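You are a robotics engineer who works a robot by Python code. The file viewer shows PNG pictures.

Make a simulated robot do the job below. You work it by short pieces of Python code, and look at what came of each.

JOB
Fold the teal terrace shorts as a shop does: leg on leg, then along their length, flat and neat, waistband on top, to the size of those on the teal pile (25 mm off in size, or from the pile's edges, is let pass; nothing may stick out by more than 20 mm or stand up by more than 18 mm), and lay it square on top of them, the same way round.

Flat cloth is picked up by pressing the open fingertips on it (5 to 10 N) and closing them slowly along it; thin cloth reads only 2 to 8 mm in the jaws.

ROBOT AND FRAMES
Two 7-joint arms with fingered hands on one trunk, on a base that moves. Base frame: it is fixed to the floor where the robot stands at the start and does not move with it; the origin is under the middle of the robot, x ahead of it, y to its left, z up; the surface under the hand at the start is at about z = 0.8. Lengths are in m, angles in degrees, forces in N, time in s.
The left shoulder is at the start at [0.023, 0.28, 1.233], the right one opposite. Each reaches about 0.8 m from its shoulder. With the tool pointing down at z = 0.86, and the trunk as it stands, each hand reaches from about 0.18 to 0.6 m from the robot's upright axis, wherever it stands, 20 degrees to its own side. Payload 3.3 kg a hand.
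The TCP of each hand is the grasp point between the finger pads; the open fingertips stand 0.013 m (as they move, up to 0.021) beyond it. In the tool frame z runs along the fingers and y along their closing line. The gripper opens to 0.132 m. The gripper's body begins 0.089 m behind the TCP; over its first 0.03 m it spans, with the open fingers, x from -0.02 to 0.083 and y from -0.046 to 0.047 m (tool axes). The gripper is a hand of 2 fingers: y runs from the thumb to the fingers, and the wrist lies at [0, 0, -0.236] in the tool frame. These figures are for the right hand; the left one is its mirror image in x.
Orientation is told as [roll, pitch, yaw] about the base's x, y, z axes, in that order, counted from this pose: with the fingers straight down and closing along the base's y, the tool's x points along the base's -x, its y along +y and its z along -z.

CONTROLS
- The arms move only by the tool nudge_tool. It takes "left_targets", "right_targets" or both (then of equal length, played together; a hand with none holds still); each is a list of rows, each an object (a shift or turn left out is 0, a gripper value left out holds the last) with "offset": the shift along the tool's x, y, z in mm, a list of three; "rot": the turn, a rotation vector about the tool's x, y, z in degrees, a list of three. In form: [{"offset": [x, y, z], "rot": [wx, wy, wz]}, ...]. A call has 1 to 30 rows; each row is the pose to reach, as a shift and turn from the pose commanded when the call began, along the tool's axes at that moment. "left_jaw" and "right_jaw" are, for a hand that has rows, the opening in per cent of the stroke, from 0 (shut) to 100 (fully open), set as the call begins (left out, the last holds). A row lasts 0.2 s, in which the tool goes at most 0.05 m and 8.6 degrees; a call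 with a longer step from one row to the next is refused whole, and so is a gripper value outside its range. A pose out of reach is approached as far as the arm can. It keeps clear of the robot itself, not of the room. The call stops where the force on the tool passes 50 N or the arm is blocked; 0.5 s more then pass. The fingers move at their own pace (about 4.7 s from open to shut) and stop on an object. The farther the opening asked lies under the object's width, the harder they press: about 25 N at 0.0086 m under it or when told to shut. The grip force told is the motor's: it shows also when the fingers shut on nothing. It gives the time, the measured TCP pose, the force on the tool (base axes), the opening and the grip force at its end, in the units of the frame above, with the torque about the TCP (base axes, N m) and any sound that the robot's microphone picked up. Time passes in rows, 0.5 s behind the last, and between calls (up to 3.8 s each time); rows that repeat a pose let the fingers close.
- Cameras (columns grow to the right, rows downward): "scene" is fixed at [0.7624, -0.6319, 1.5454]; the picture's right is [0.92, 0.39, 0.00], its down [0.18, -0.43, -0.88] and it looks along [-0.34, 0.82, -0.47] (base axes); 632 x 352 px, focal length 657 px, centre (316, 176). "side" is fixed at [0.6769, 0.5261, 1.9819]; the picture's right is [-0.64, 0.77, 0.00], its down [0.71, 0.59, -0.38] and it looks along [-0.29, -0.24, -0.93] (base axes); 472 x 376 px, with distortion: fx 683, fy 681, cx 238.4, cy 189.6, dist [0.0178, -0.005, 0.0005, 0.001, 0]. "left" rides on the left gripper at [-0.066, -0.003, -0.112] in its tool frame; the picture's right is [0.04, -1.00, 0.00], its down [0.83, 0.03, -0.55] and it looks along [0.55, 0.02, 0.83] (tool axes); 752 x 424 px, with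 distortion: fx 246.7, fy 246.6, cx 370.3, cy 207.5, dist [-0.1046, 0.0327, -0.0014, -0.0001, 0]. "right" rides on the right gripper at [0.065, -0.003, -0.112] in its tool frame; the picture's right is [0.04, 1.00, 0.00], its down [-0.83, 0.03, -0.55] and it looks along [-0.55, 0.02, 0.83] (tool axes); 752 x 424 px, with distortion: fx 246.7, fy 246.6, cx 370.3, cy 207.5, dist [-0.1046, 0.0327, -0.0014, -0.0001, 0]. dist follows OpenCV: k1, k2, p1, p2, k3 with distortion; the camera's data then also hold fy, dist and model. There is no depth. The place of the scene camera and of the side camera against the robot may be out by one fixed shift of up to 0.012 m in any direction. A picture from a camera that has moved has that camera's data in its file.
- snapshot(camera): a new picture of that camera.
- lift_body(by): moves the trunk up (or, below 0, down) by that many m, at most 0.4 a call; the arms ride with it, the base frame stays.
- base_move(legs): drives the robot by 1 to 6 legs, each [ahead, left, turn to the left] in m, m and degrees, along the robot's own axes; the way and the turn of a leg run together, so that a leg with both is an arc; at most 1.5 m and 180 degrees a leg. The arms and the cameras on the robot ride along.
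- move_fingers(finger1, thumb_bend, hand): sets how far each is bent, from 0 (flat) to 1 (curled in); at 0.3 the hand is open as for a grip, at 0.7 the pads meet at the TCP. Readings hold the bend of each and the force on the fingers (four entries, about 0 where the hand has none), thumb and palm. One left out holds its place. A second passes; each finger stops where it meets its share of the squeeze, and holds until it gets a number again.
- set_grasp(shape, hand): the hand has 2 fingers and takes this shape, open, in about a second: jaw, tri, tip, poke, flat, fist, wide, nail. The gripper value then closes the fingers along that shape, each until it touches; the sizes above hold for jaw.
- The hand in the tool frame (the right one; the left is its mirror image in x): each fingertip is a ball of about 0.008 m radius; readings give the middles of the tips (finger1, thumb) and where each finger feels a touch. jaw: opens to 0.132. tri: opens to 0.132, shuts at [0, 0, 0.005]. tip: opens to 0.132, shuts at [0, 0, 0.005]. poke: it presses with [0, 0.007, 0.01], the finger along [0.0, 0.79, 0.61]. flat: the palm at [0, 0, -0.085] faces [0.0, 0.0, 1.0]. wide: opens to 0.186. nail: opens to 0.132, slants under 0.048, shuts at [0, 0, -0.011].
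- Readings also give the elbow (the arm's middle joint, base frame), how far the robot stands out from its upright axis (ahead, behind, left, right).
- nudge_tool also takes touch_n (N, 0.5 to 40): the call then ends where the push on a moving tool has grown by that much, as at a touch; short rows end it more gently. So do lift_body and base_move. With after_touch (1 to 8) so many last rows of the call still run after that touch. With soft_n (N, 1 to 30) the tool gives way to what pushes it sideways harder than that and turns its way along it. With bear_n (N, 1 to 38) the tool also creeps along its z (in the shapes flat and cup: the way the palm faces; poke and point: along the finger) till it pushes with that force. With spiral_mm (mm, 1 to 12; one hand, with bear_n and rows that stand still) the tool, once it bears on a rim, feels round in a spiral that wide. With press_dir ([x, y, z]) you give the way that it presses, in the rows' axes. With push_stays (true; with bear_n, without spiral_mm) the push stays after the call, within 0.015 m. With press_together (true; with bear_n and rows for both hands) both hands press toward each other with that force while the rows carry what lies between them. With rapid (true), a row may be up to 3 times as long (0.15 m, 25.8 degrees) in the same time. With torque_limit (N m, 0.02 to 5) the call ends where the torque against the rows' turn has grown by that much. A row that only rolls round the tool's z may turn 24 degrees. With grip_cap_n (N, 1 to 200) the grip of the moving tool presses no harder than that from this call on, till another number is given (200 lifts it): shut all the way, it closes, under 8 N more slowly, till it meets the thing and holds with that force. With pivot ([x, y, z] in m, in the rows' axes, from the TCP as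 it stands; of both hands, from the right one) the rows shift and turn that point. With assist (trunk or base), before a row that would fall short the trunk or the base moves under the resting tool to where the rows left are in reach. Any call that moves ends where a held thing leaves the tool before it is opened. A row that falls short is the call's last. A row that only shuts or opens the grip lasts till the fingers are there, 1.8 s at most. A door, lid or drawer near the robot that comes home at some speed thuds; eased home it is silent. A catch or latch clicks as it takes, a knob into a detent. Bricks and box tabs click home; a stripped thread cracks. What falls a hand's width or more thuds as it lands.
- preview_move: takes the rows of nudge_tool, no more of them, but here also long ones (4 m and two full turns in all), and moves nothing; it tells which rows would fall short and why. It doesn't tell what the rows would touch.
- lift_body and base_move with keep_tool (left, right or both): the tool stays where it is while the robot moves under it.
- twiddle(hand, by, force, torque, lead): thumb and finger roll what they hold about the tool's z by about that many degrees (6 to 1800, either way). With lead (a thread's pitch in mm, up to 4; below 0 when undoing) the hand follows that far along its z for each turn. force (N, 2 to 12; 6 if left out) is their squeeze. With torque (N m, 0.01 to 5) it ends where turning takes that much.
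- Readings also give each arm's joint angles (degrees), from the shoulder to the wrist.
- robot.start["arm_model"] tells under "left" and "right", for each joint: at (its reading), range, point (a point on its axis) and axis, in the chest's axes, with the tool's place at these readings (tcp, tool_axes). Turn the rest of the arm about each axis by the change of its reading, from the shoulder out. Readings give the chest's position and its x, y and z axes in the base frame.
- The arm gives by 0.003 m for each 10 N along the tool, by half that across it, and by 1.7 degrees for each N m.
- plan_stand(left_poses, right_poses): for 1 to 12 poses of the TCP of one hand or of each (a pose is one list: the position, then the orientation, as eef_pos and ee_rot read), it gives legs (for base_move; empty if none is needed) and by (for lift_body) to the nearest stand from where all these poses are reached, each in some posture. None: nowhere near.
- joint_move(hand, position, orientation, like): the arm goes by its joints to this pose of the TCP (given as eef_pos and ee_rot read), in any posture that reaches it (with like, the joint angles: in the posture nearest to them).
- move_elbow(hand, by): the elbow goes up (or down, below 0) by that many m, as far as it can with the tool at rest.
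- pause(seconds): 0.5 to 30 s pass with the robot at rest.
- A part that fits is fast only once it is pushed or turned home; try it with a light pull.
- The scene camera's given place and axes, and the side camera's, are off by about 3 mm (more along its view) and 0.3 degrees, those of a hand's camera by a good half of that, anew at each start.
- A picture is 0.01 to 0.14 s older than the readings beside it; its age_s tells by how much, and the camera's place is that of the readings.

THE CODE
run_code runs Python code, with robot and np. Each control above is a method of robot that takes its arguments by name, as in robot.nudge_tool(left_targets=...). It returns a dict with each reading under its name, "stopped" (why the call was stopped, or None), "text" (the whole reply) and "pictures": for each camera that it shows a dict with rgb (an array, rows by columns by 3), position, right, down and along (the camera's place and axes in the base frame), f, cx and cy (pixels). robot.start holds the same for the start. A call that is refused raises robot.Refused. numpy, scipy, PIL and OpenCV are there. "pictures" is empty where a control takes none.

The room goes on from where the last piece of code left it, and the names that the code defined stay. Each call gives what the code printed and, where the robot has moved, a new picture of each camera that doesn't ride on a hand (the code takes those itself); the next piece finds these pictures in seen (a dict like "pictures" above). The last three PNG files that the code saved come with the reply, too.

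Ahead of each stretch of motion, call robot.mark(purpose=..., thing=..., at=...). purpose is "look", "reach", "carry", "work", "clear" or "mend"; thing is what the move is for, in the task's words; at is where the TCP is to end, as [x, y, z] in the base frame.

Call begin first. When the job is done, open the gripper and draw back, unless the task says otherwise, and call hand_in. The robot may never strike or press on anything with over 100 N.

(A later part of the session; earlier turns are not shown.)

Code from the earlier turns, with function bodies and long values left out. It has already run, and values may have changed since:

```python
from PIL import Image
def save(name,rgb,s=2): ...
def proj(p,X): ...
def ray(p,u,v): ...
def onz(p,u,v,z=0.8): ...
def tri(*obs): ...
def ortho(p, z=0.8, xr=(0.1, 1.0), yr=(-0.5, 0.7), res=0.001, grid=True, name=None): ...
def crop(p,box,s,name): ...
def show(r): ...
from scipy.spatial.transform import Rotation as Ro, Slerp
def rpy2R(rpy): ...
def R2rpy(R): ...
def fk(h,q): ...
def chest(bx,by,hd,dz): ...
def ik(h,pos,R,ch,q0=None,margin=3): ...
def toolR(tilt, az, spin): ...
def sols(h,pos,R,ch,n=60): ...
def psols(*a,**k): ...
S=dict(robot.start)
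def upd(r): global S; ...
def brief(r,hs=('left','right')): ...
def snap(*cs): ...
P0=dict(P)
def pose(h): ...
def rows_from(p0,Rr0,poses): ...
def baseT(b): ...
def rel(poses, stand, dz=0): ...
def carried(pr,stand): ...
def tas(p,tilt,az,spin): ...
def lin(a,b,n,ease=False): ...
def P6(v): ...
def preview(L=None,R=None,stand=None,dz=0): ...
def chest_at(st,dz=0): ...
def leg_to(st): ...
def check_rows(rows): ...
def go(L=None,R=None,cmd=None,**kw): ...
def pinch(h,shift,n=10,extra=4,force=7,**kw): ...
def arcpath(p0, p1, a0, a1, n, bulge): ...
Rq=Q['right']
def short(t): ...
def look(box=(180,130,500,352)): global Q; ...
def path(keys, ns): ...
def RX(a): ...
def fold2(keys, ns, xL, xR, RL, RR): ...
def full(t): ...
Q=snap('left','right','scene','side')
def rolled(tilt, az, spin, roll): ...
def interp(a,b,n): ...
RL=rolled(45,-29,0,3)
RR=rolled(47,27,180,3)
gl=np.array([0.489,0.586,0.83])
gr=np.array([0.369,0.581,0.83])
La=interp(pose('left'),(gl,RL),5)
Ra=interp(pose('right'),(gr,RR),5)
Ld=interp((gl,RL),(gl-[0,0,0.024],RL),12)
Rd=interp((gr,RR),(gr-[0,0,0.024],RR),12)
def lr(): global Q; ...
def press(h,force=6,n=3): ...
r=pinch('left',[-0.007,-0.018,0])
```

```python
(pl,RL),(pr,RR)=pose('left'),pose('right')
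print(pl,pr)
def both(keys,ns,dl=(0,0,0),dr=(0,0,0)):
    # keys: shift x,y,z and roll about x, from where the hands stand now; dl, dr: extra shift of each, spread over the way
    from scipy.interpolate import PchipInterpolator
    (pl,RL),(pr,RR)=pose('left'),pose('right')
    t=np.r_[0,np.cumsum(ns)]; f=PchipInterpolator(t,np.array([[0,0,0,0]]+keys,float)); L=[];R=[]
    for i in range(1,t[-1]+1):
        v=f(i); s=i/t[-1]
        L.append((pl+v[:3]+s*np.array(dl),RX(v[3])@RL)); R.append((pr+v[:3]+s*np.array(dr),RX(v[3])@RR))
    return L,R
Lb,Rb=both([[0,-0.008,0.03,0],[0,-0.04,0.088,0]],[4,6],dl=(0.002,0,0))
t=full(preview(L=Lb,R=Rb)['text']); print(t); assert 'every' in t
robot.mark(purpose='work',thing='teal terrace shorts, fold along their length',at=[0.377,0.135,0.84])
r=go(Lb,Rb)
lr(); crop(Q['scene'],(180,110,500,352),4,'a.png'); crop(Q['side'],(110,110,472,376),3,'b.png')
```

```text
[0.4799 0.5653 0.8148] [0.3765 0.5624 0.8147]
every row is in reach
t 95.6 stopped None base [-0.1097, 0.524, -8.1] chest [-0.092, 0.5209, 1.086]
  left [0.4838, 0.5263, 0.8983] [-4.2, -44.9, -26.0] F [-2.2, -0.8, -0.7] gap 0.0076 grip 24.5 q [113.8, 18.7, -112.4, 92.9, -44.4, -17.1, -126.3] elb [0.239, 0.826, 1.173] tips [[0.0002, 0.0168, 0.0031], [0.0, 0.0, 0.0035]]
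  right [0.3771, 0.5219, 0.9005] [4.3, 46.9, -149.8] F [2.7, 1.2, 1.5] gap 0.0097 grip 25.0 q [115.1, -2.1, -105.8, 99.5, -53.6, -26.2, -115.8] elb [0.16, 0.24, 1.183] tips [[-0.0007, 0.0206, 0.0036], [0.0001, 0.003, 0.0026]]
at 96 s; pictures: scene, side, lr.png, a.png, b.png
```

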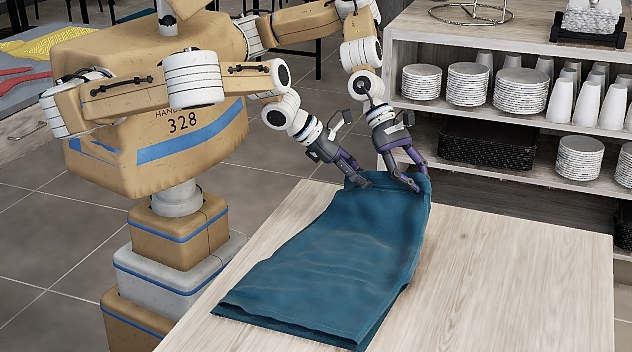

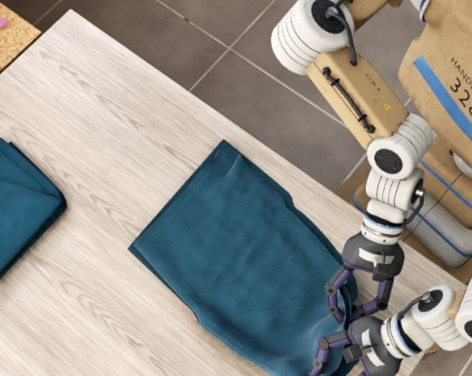

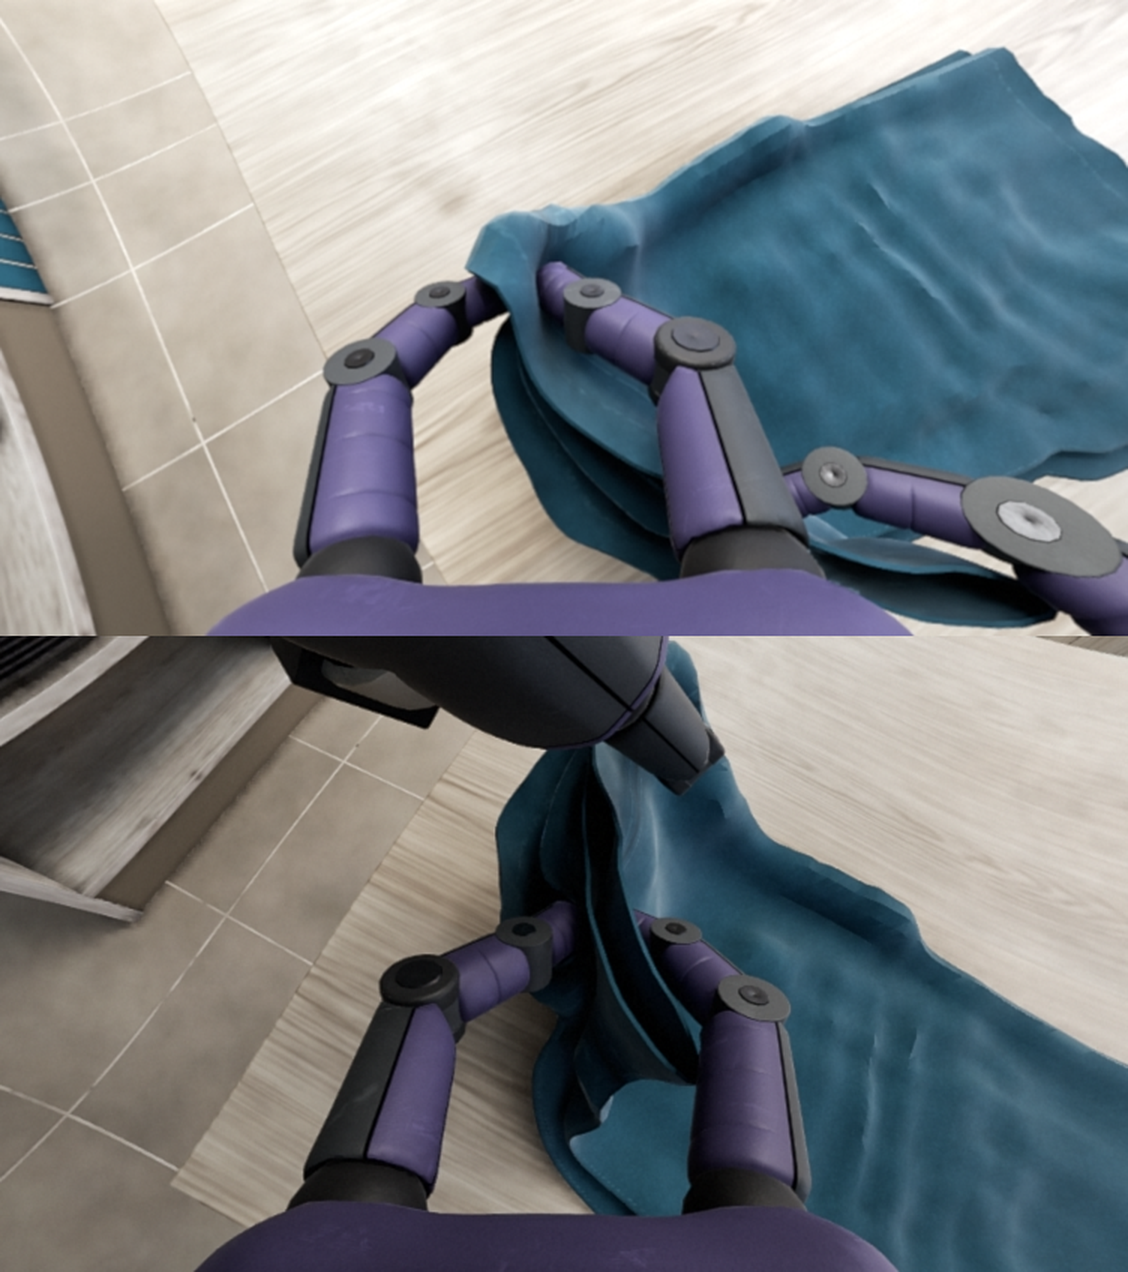

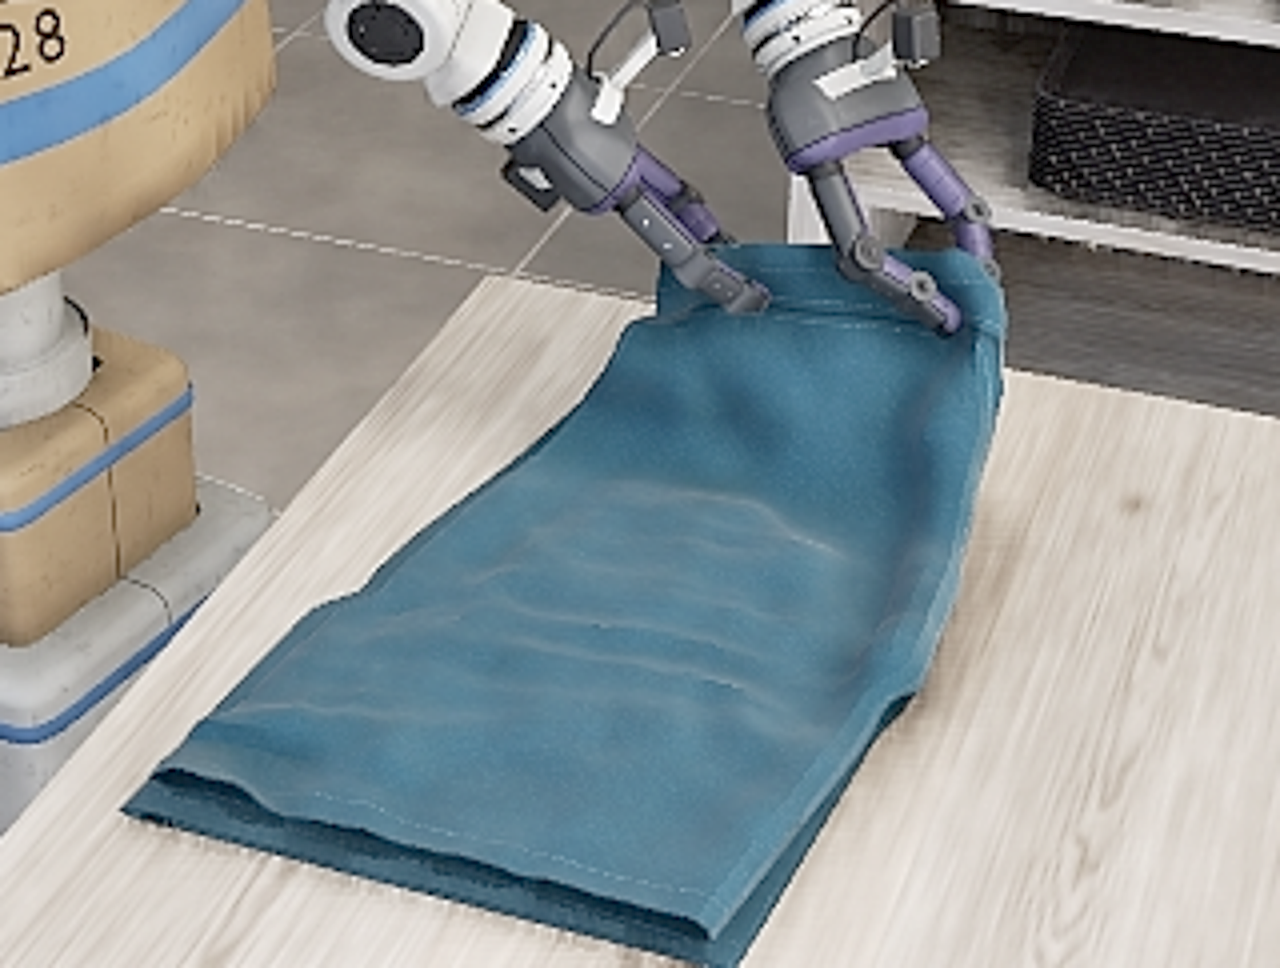

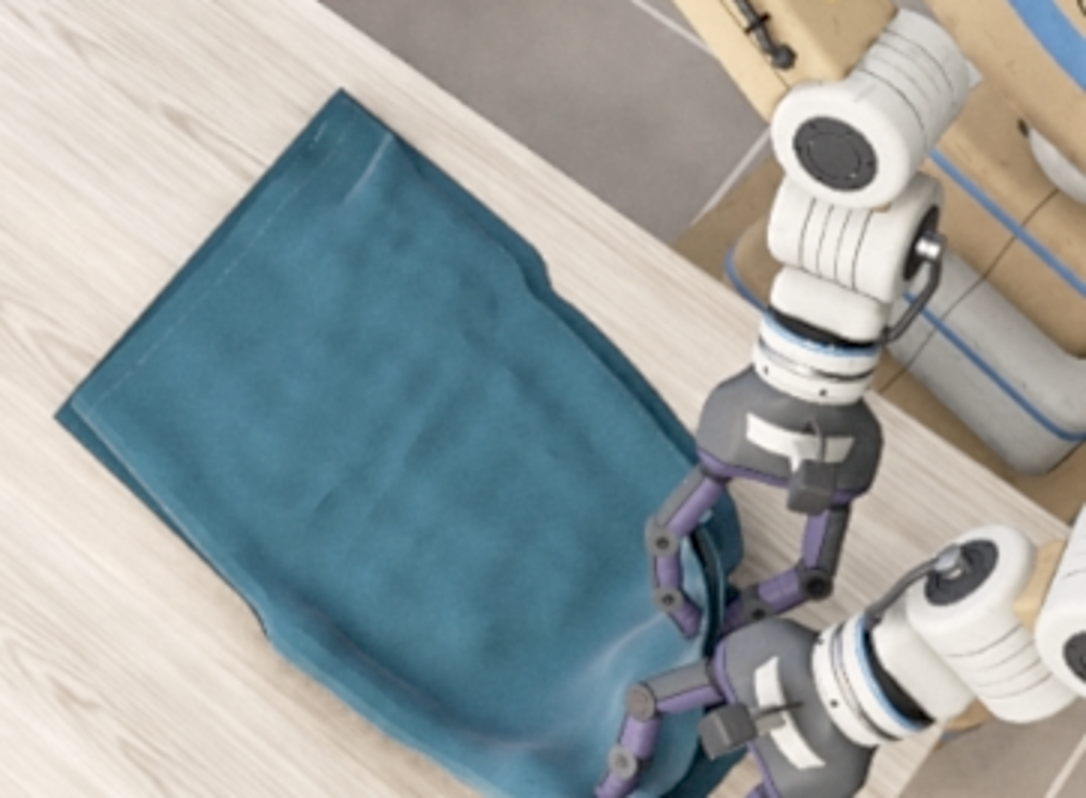

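```python
b=S['robot x, y, heading']
robot.mark(purpose='work',thing='teal terrace shorts, fold along their length',at=[0.382,0.227,0.90])
r=robot.base_move(legs=[leg_to((b[0]+0.005,b[1]-0.295,b[2]))]); brief(r)
lr(); crop(Q['scene'],(160,150,480,352),4,'a.png')
ortho(Q['side'],z=0.806,xr=(0.15,0.65),yr=(0.0,0.55),res=0.0005,name='o_side.png')
```

```text
t 97.9 stopped None base [-0.1054, 0.229, -8.1] chest [-0.0862, 0.2303, 1.0861]
  left [0.4895, 0.2382, 0.8988] [-4.2, -44.9, -25.6] F [-2.6, -0.7, -0.3] gap 0.0074 grip 25.0 q [113.9, 18.8, -112.4, 93.1, -44.4, -17.2, -126.3] elb [0.244, 0.536, 1.173] tips [[0.0002, 0.0168, 0.0031], [0.0, 0.0, 0.0035]]
  right [0.3826, 0.2338, 0.9006] [4.4, 46.9, -149.4] F [3.1, 1.1, 1.1] gap 0.0097 grip 24.9 q [115.1, -2.2, -105.8, 99.5, -53.6, -26.3, -115.7] elb [0.166, -0.05, 1.183] tips [[-0.0007, 0.0206, 0.0036], [0.0001, 0.003, 0.0026]]
at 98 s; pictures: scene, side, lr.png, a.png, o_side.png
```

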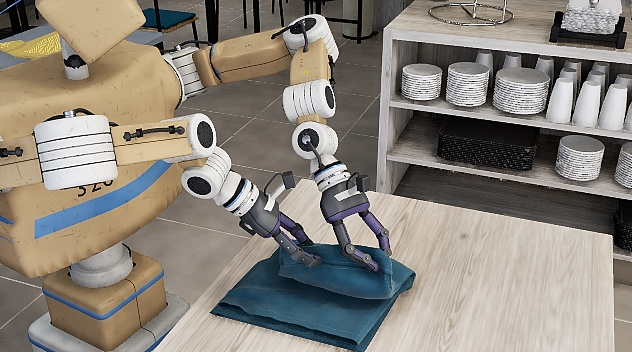

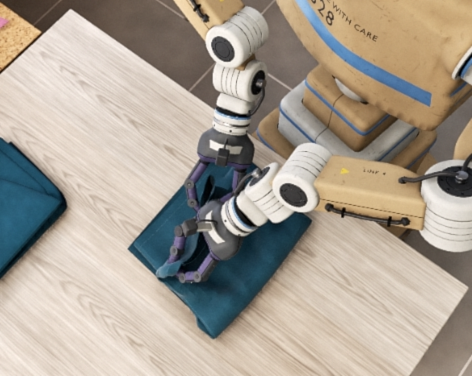

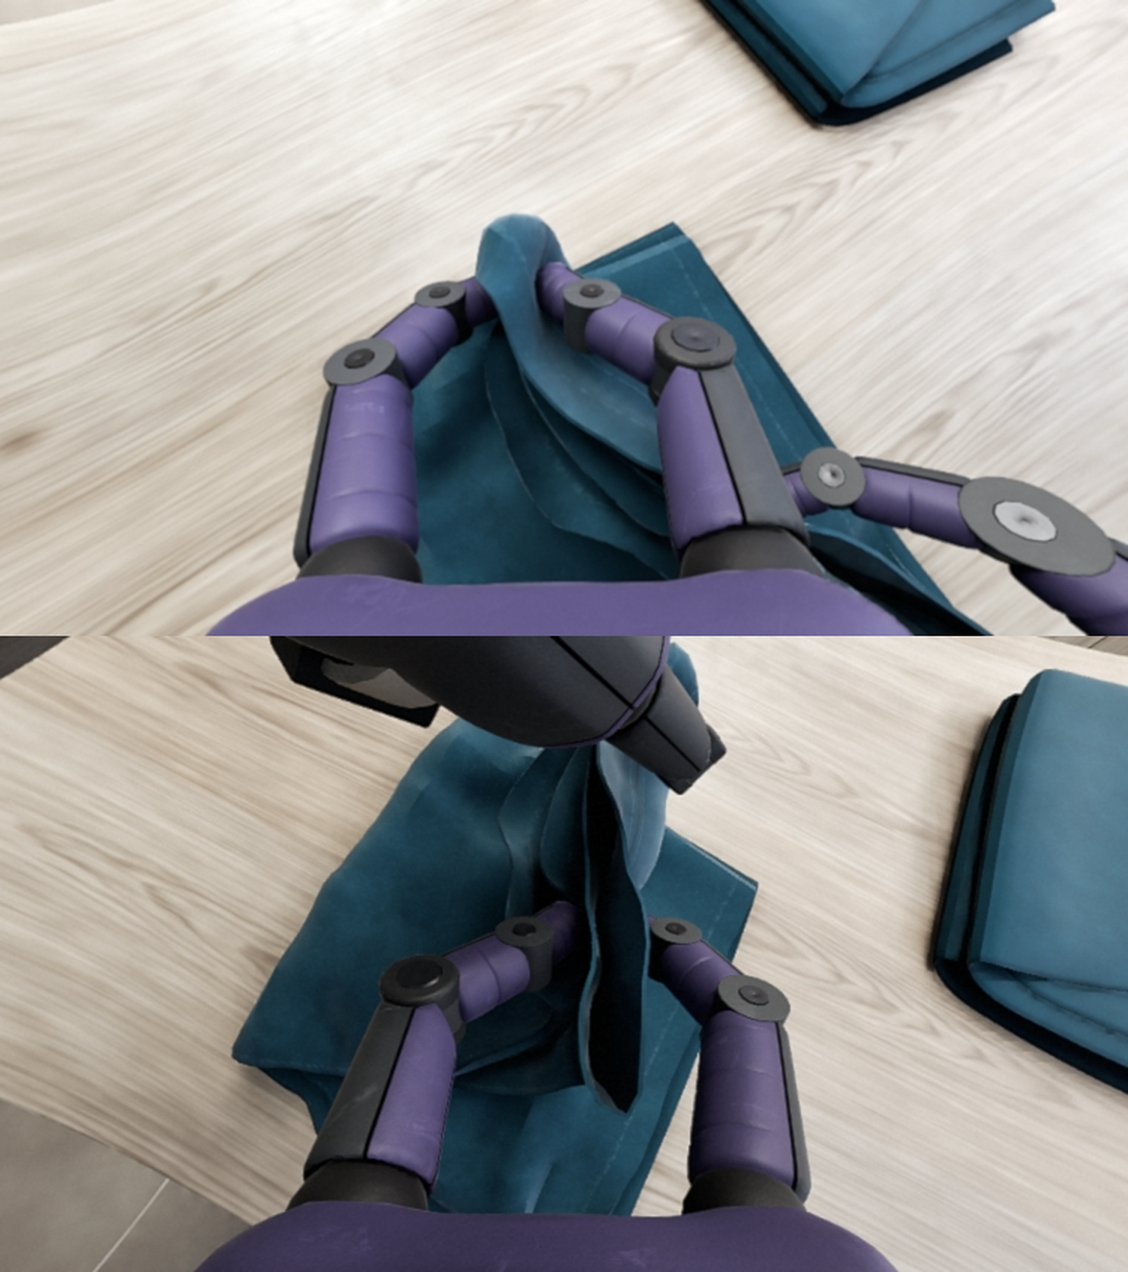

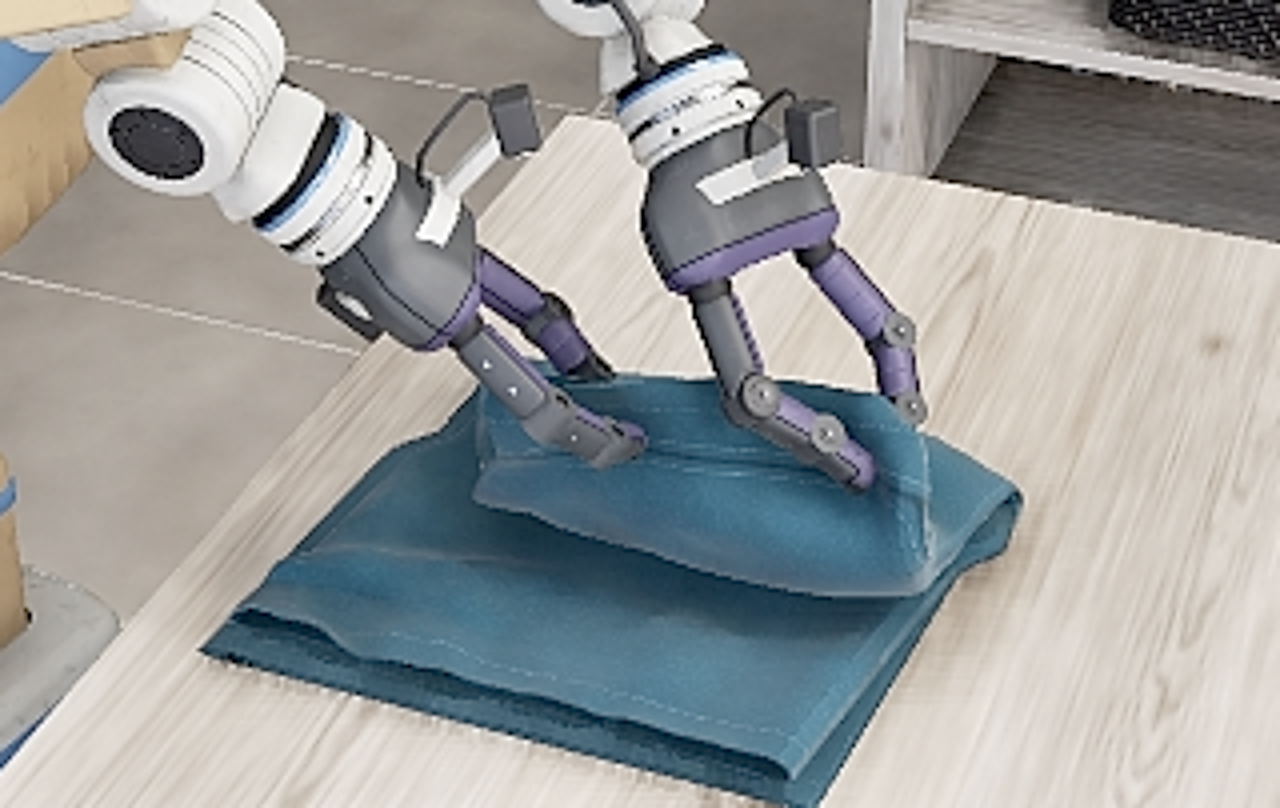

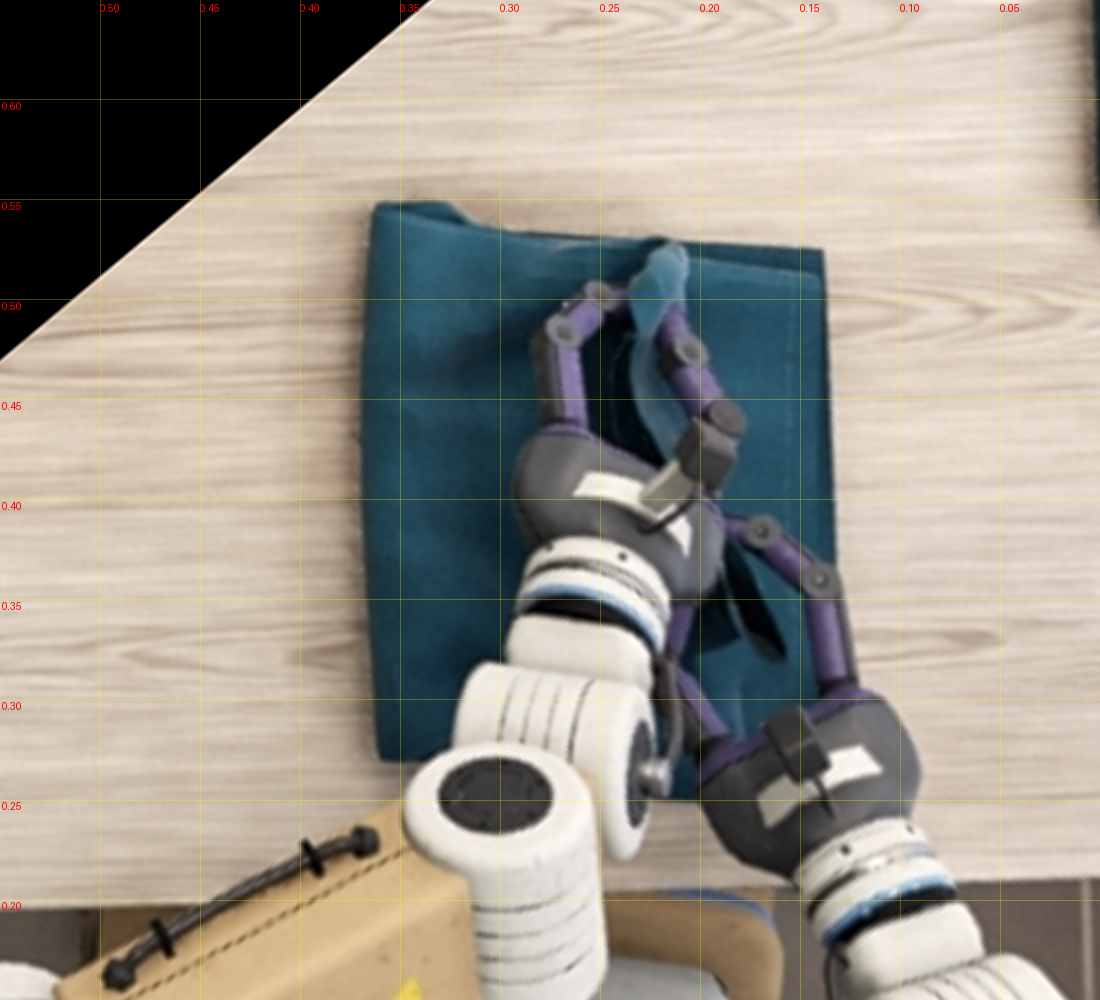

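```python
def cam_at(h,pos,rpy):
    p,R=pose(h); c=Q[h]; R2=rpy2R(rpy); M=R2@R.T
    d=dict(c); d['position']=np.array(pos)+M@(np.array(c['position'])-p)
    for k in ('right','down','along'): d[k]=M@np.array(c[k])
    return d
C3=cam_at('right',[0.3849,0.1884,1.0097],[0.4,62.0,168.8])
print('far fold',tri((P0['right'],360.5,295),(Rq,521.5,233),(C3,420.5,61)))
print('far wb',tri((P0['right'],220+268/7,165+903/7),(Rq,691,230),(C3,521.5,53.5)))
print('top hem outer',tri((P0['right'],251.7,199.4),(C3,576,149)))
print('lower hem outer',tri((P0['right'],220+254/7,165+172/7),(C3,575,160)))
print('near fold top',tri((P0['right'],220+950/7,165+272/7),(C3,475,160)))
for z in (0.83,0.835): print('near wb',onz(C3,572.5,107,z).round(3))
ortho(P0['right'],z=0.831,xr=(0.45,0.9),yr=(-0.35,0.1),res=0.0005,name='a.png')
ortho(Q['right'],z=0.825,xr=(0.45,0.9),yr=(-0.35,0.1),res=0.0005,name='b.png')
```

```text
far fold (array([ 0.796 , -0.004 ,  0.8303]), [0.0014, 0.001, 0.0019])
far wb (array([ 0.818 , -0.2648,  0.8284]), [0.0019, 0.0013, 0.0025])
top hem outer (array([ 0.5294, -0.214 ,  0.8275]), [0.0001, 0.0001])
lower hem outer (array([ 0.5103, -0.203 ,  0.8226]), [0.0003, 0.0003])
near fold top (array([ 0.5336, -0.0196,  0.8219]), [0.0005, 0.0005])
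near wb [ 0.629 -0.274  0.83 ]
near wb [ 0.624 -0.265  0.835]
at 98 s; pictures: a.png, b.png
```

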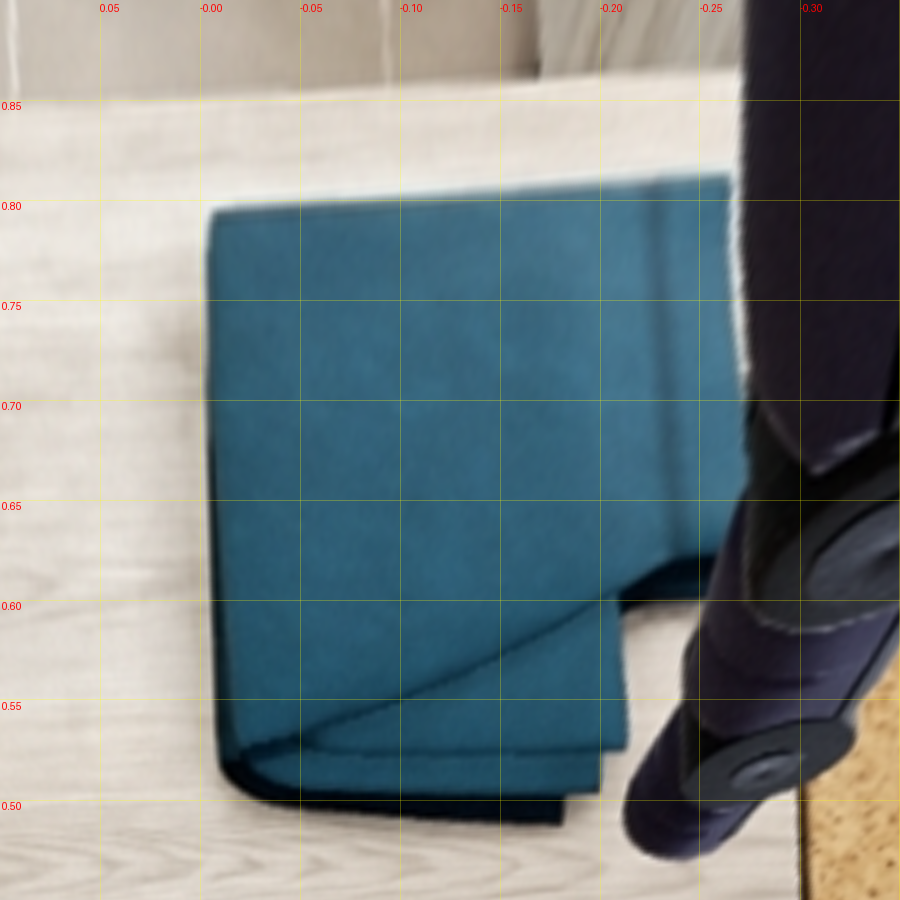

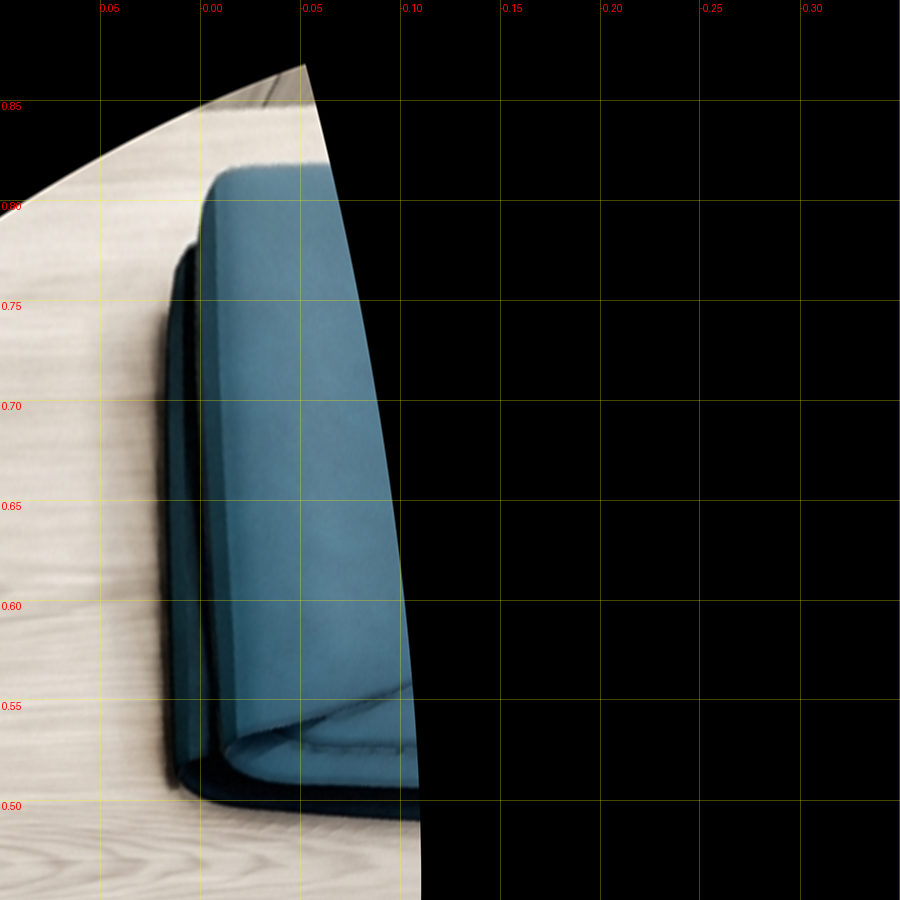

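```python
b=S['robot x, y, heading']
robot.mark(purpose='work',thing='teal terrace shorts, fold along their length',at=[0.386,0.14,0.85])
r=robot.base_move(legs=[leg_to((b[0]+0.004,b[1]-0.062,b[2]))]); brief(r)
for roll in (25,20,15,10):
    Lb,Rb=both([[0,-0.032,-0.05,roll]],[8],dl=(-0.003,0,0))
    t=full(preview(L=Lb,R=Rb)['text']); print(roll,t)
    if 'every' in t: break
assert 'every' in t
r=go(Lb,Rb)
lr(); crop(Q['scene'],(160,150,480,352),4,'a.png')
ortho(Q['side'],z=0.806,xr=(0.15,0.65),yr=(0.0,0.55),res=0.0005,name='o_side.png')
```

```text
t 99.7 stopped None base [-0.0984, 0.1687, -7.4] chest [-0.0816, 0.1672, 1.0861]
  left [0.4935, 0.1765, 0.899] [-4.2, -44.9, -25.6] F [-1.9, -0.6, 0.2] gap 0.0067 grip 10.9 q [113.9, 18.9, -112.4, 93.3, -44.5, -17.2, -126.2] elb [0.248, 0.475, 1.173] tips [[0.0007, 0.0187, 0.0043], [0.0, 0.0, 0.0035]]
  right [0.3874, 0.1716, 0.9005] [4.3, 46.9, -149.4] F [2.1, 1.4, 1.4] gap 0.0097 grip 25.0 q [115.0, -2.2, -105.8, 99.4, -53.7, -26.2, -115.7] elb [0.172, -0.112, 1.183] tips [[-0.0007, 0.0206, 0.0036], [0.0001, 0.003, 0.0026]]
25 every row is in reach
t 102.5 stopped None base [-0.0984, 0.1688, -7.4] chest [-0.0817, 0.1656, 1.0861]
  left [0.49, 0.1437, 0.8485] [22.4, -30.8, -42.2] F [0.4, -0.1, 0.1] gap 0.0067 grip 11.4 q [111.5, -9.6, -119.5, 67.1, -61.3, -9.0, -129.3] elb [0.232, 0.333, 1.158] tips [[0.0, 0.0192, 0.0041], [0.0, 0.0, 0.0035]]
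  right [0.3872, 0.1397, 0.8507] [-33.8, 54.0, -179.3] F [0.7, 0.3, 2.3] gap 0.0097 grip 25.0 q [96.0, 20.5, -113.8, 109.3, -10.1, -36.8, -142.0] elb [0.165, -0.228, 1.085] tips [[-0.0007, 0.0206, 0.0036], [0.0001, 0.003, 0.0026]]
at 103 s; pictures: scene, side, lr.png, a.png, o_side.png
```

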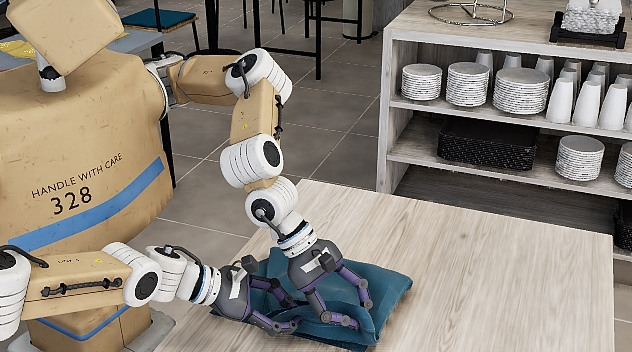

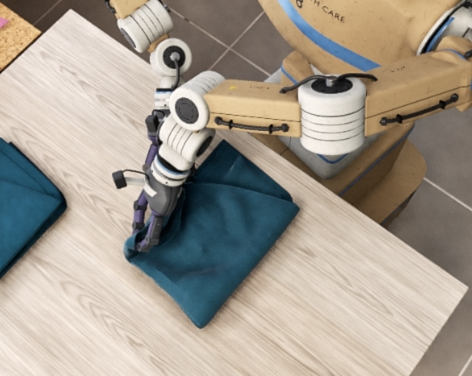

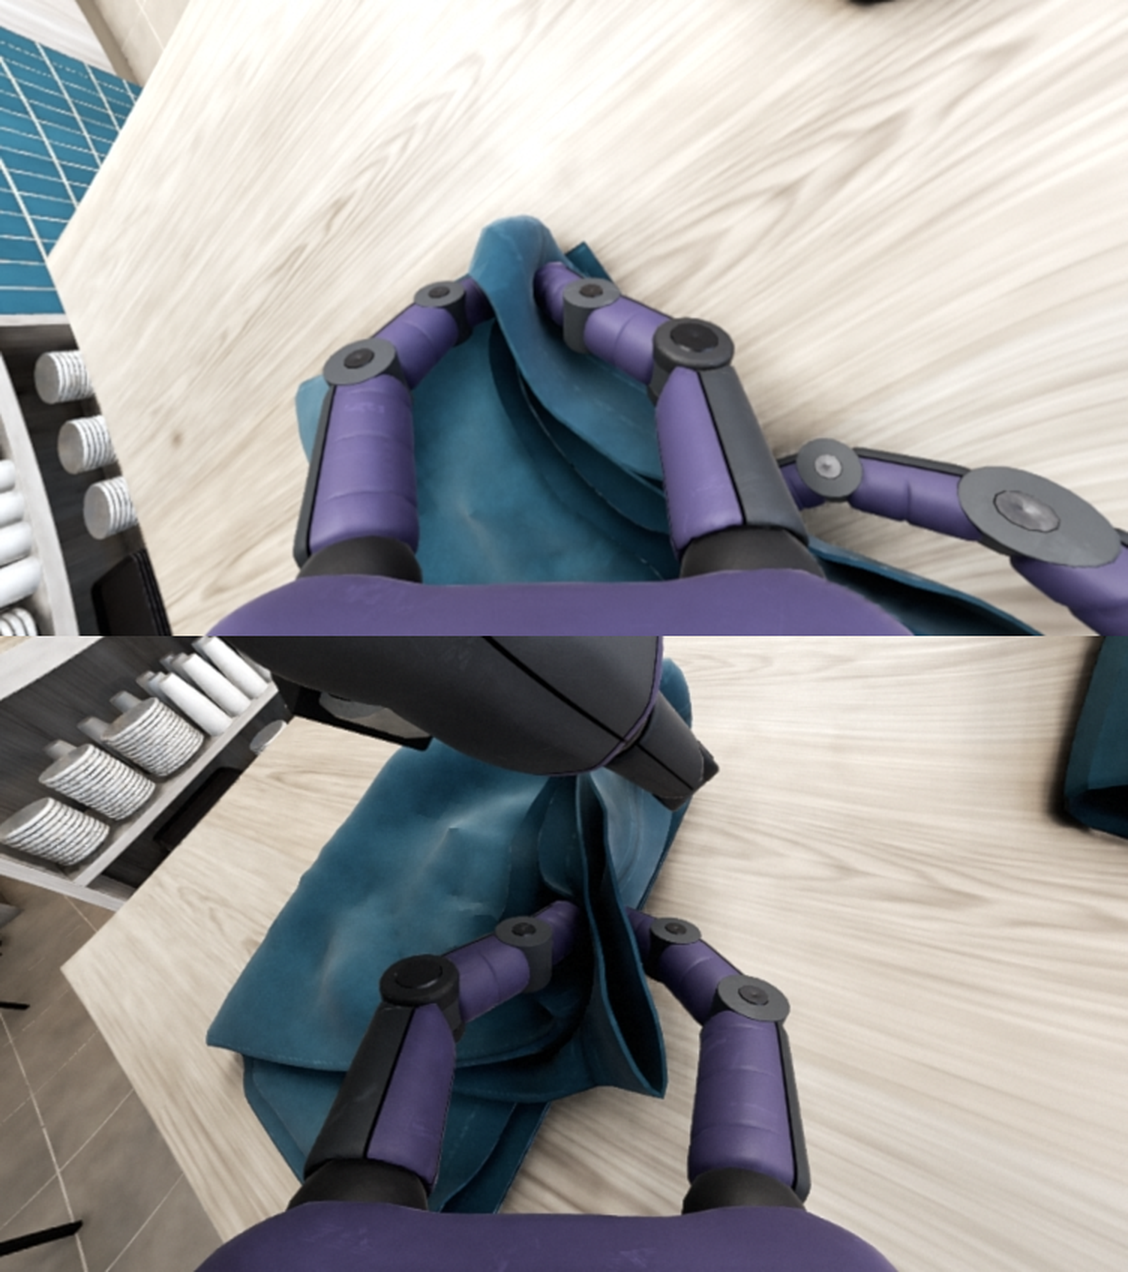

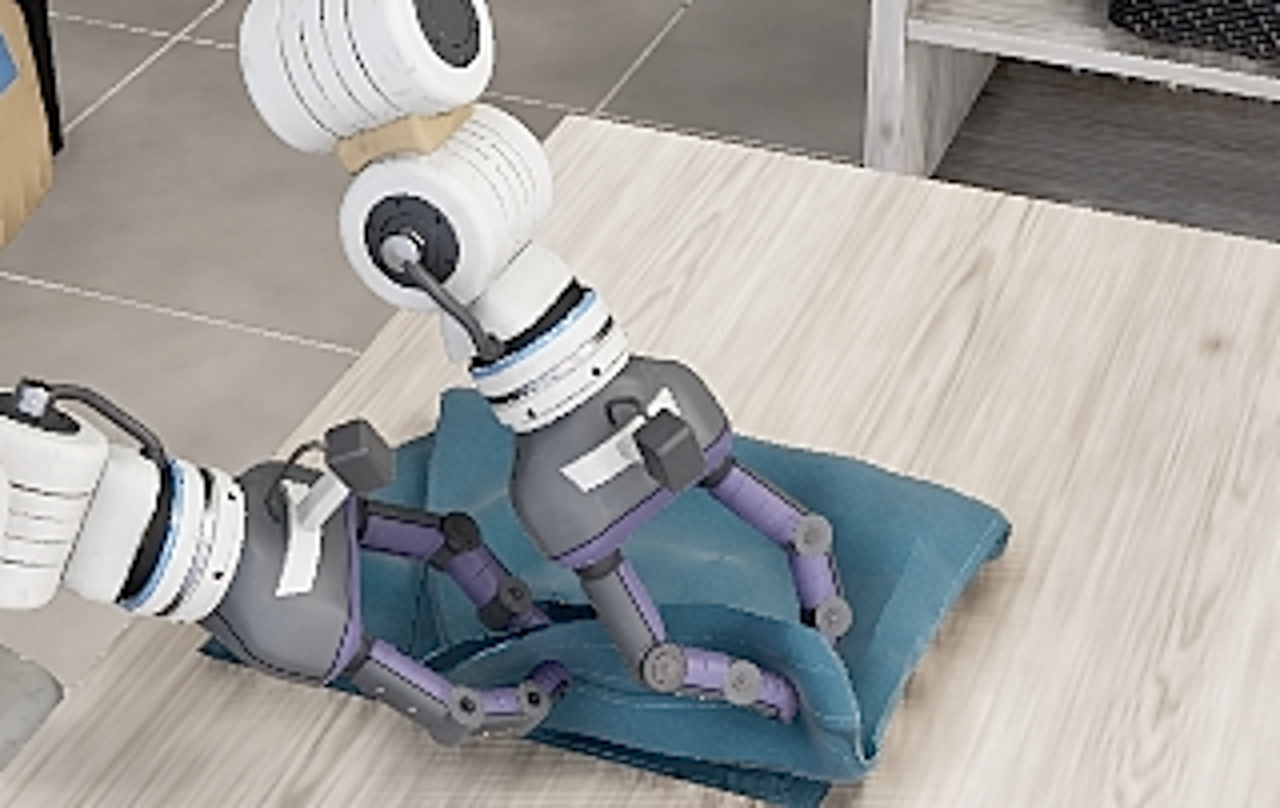

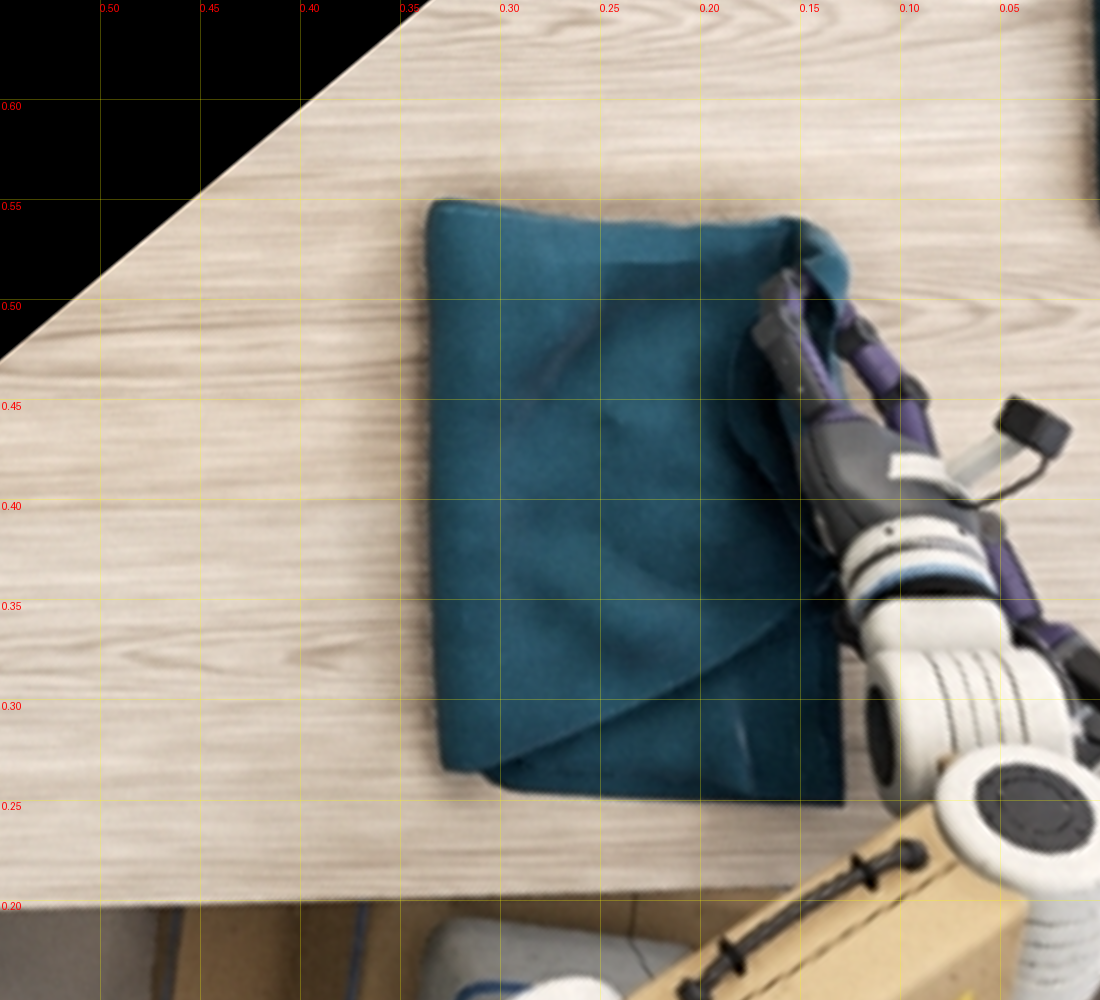

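```python
Lb,Rb=both([[0,0,-0.001,0],[0,-0.016,-0.005,0]],[3,6])
t=full(preview(L=Lb,R=Rb)['text']); print(t)
if 'every' not in t: Lb,Rb=both([[0,0,-0.001,0],[0,-0.016,-0.005,-5]],[3,6]); t=full(preview(L=Lb,R=Rb)['text']); print(t)
assert 'every' in t
robot.mark(purpose='clear',thing='teal terrace shorts, waistband',at=[0.387,0.124,0.846])
r=go(Lb,Rb,left_jaw=42,right_jaw=42)
lr(); crop(Q['scene'],(160,150,480,352),4,'a.png')
ortho(Q['side'],z=0.806,xr=(0.15,0.65),yr=(0.0,0.55),res=0.0005,name='o_side.png')
```

```text
every row is in reach
t 105.9 stopped None base [-0.0984, 0.1688, -7.4] chest [-0.0818, 0.1653, 1.0861]
  left [0.49, 0.1275, 0.8439] [22.4, -30.7, -42.3] F [0.4, -0.1, 0.4] gap 0.0557 grip 0.1 q [110.2, -13.3, -120.2, 61.8, -61.2, -7.5, -130.3] elb [0.227, 0.316, 1.15] tips [[0.0, 0.0362, 0.0054], [-0.0008, -0.0369, 0.0056]]
  right [0.3872, 0.1238, 0.8458] [-33.8, 53.9, -179.3] F [1.1, 0.4, 3.0] gap 0.0557 grip 0.1 q [95.5, 23.4, -114.9, 110.2, -7.9, -35.5, -144.7] elb [0.159, -0.242, 1.082] tips [[-0.0006, 0.0367, 0.0049], [-0.0003, -0.0359, 0.0046]]
at 106 s; pictures: scene, side, lr.png, a.png, o_side.png
```

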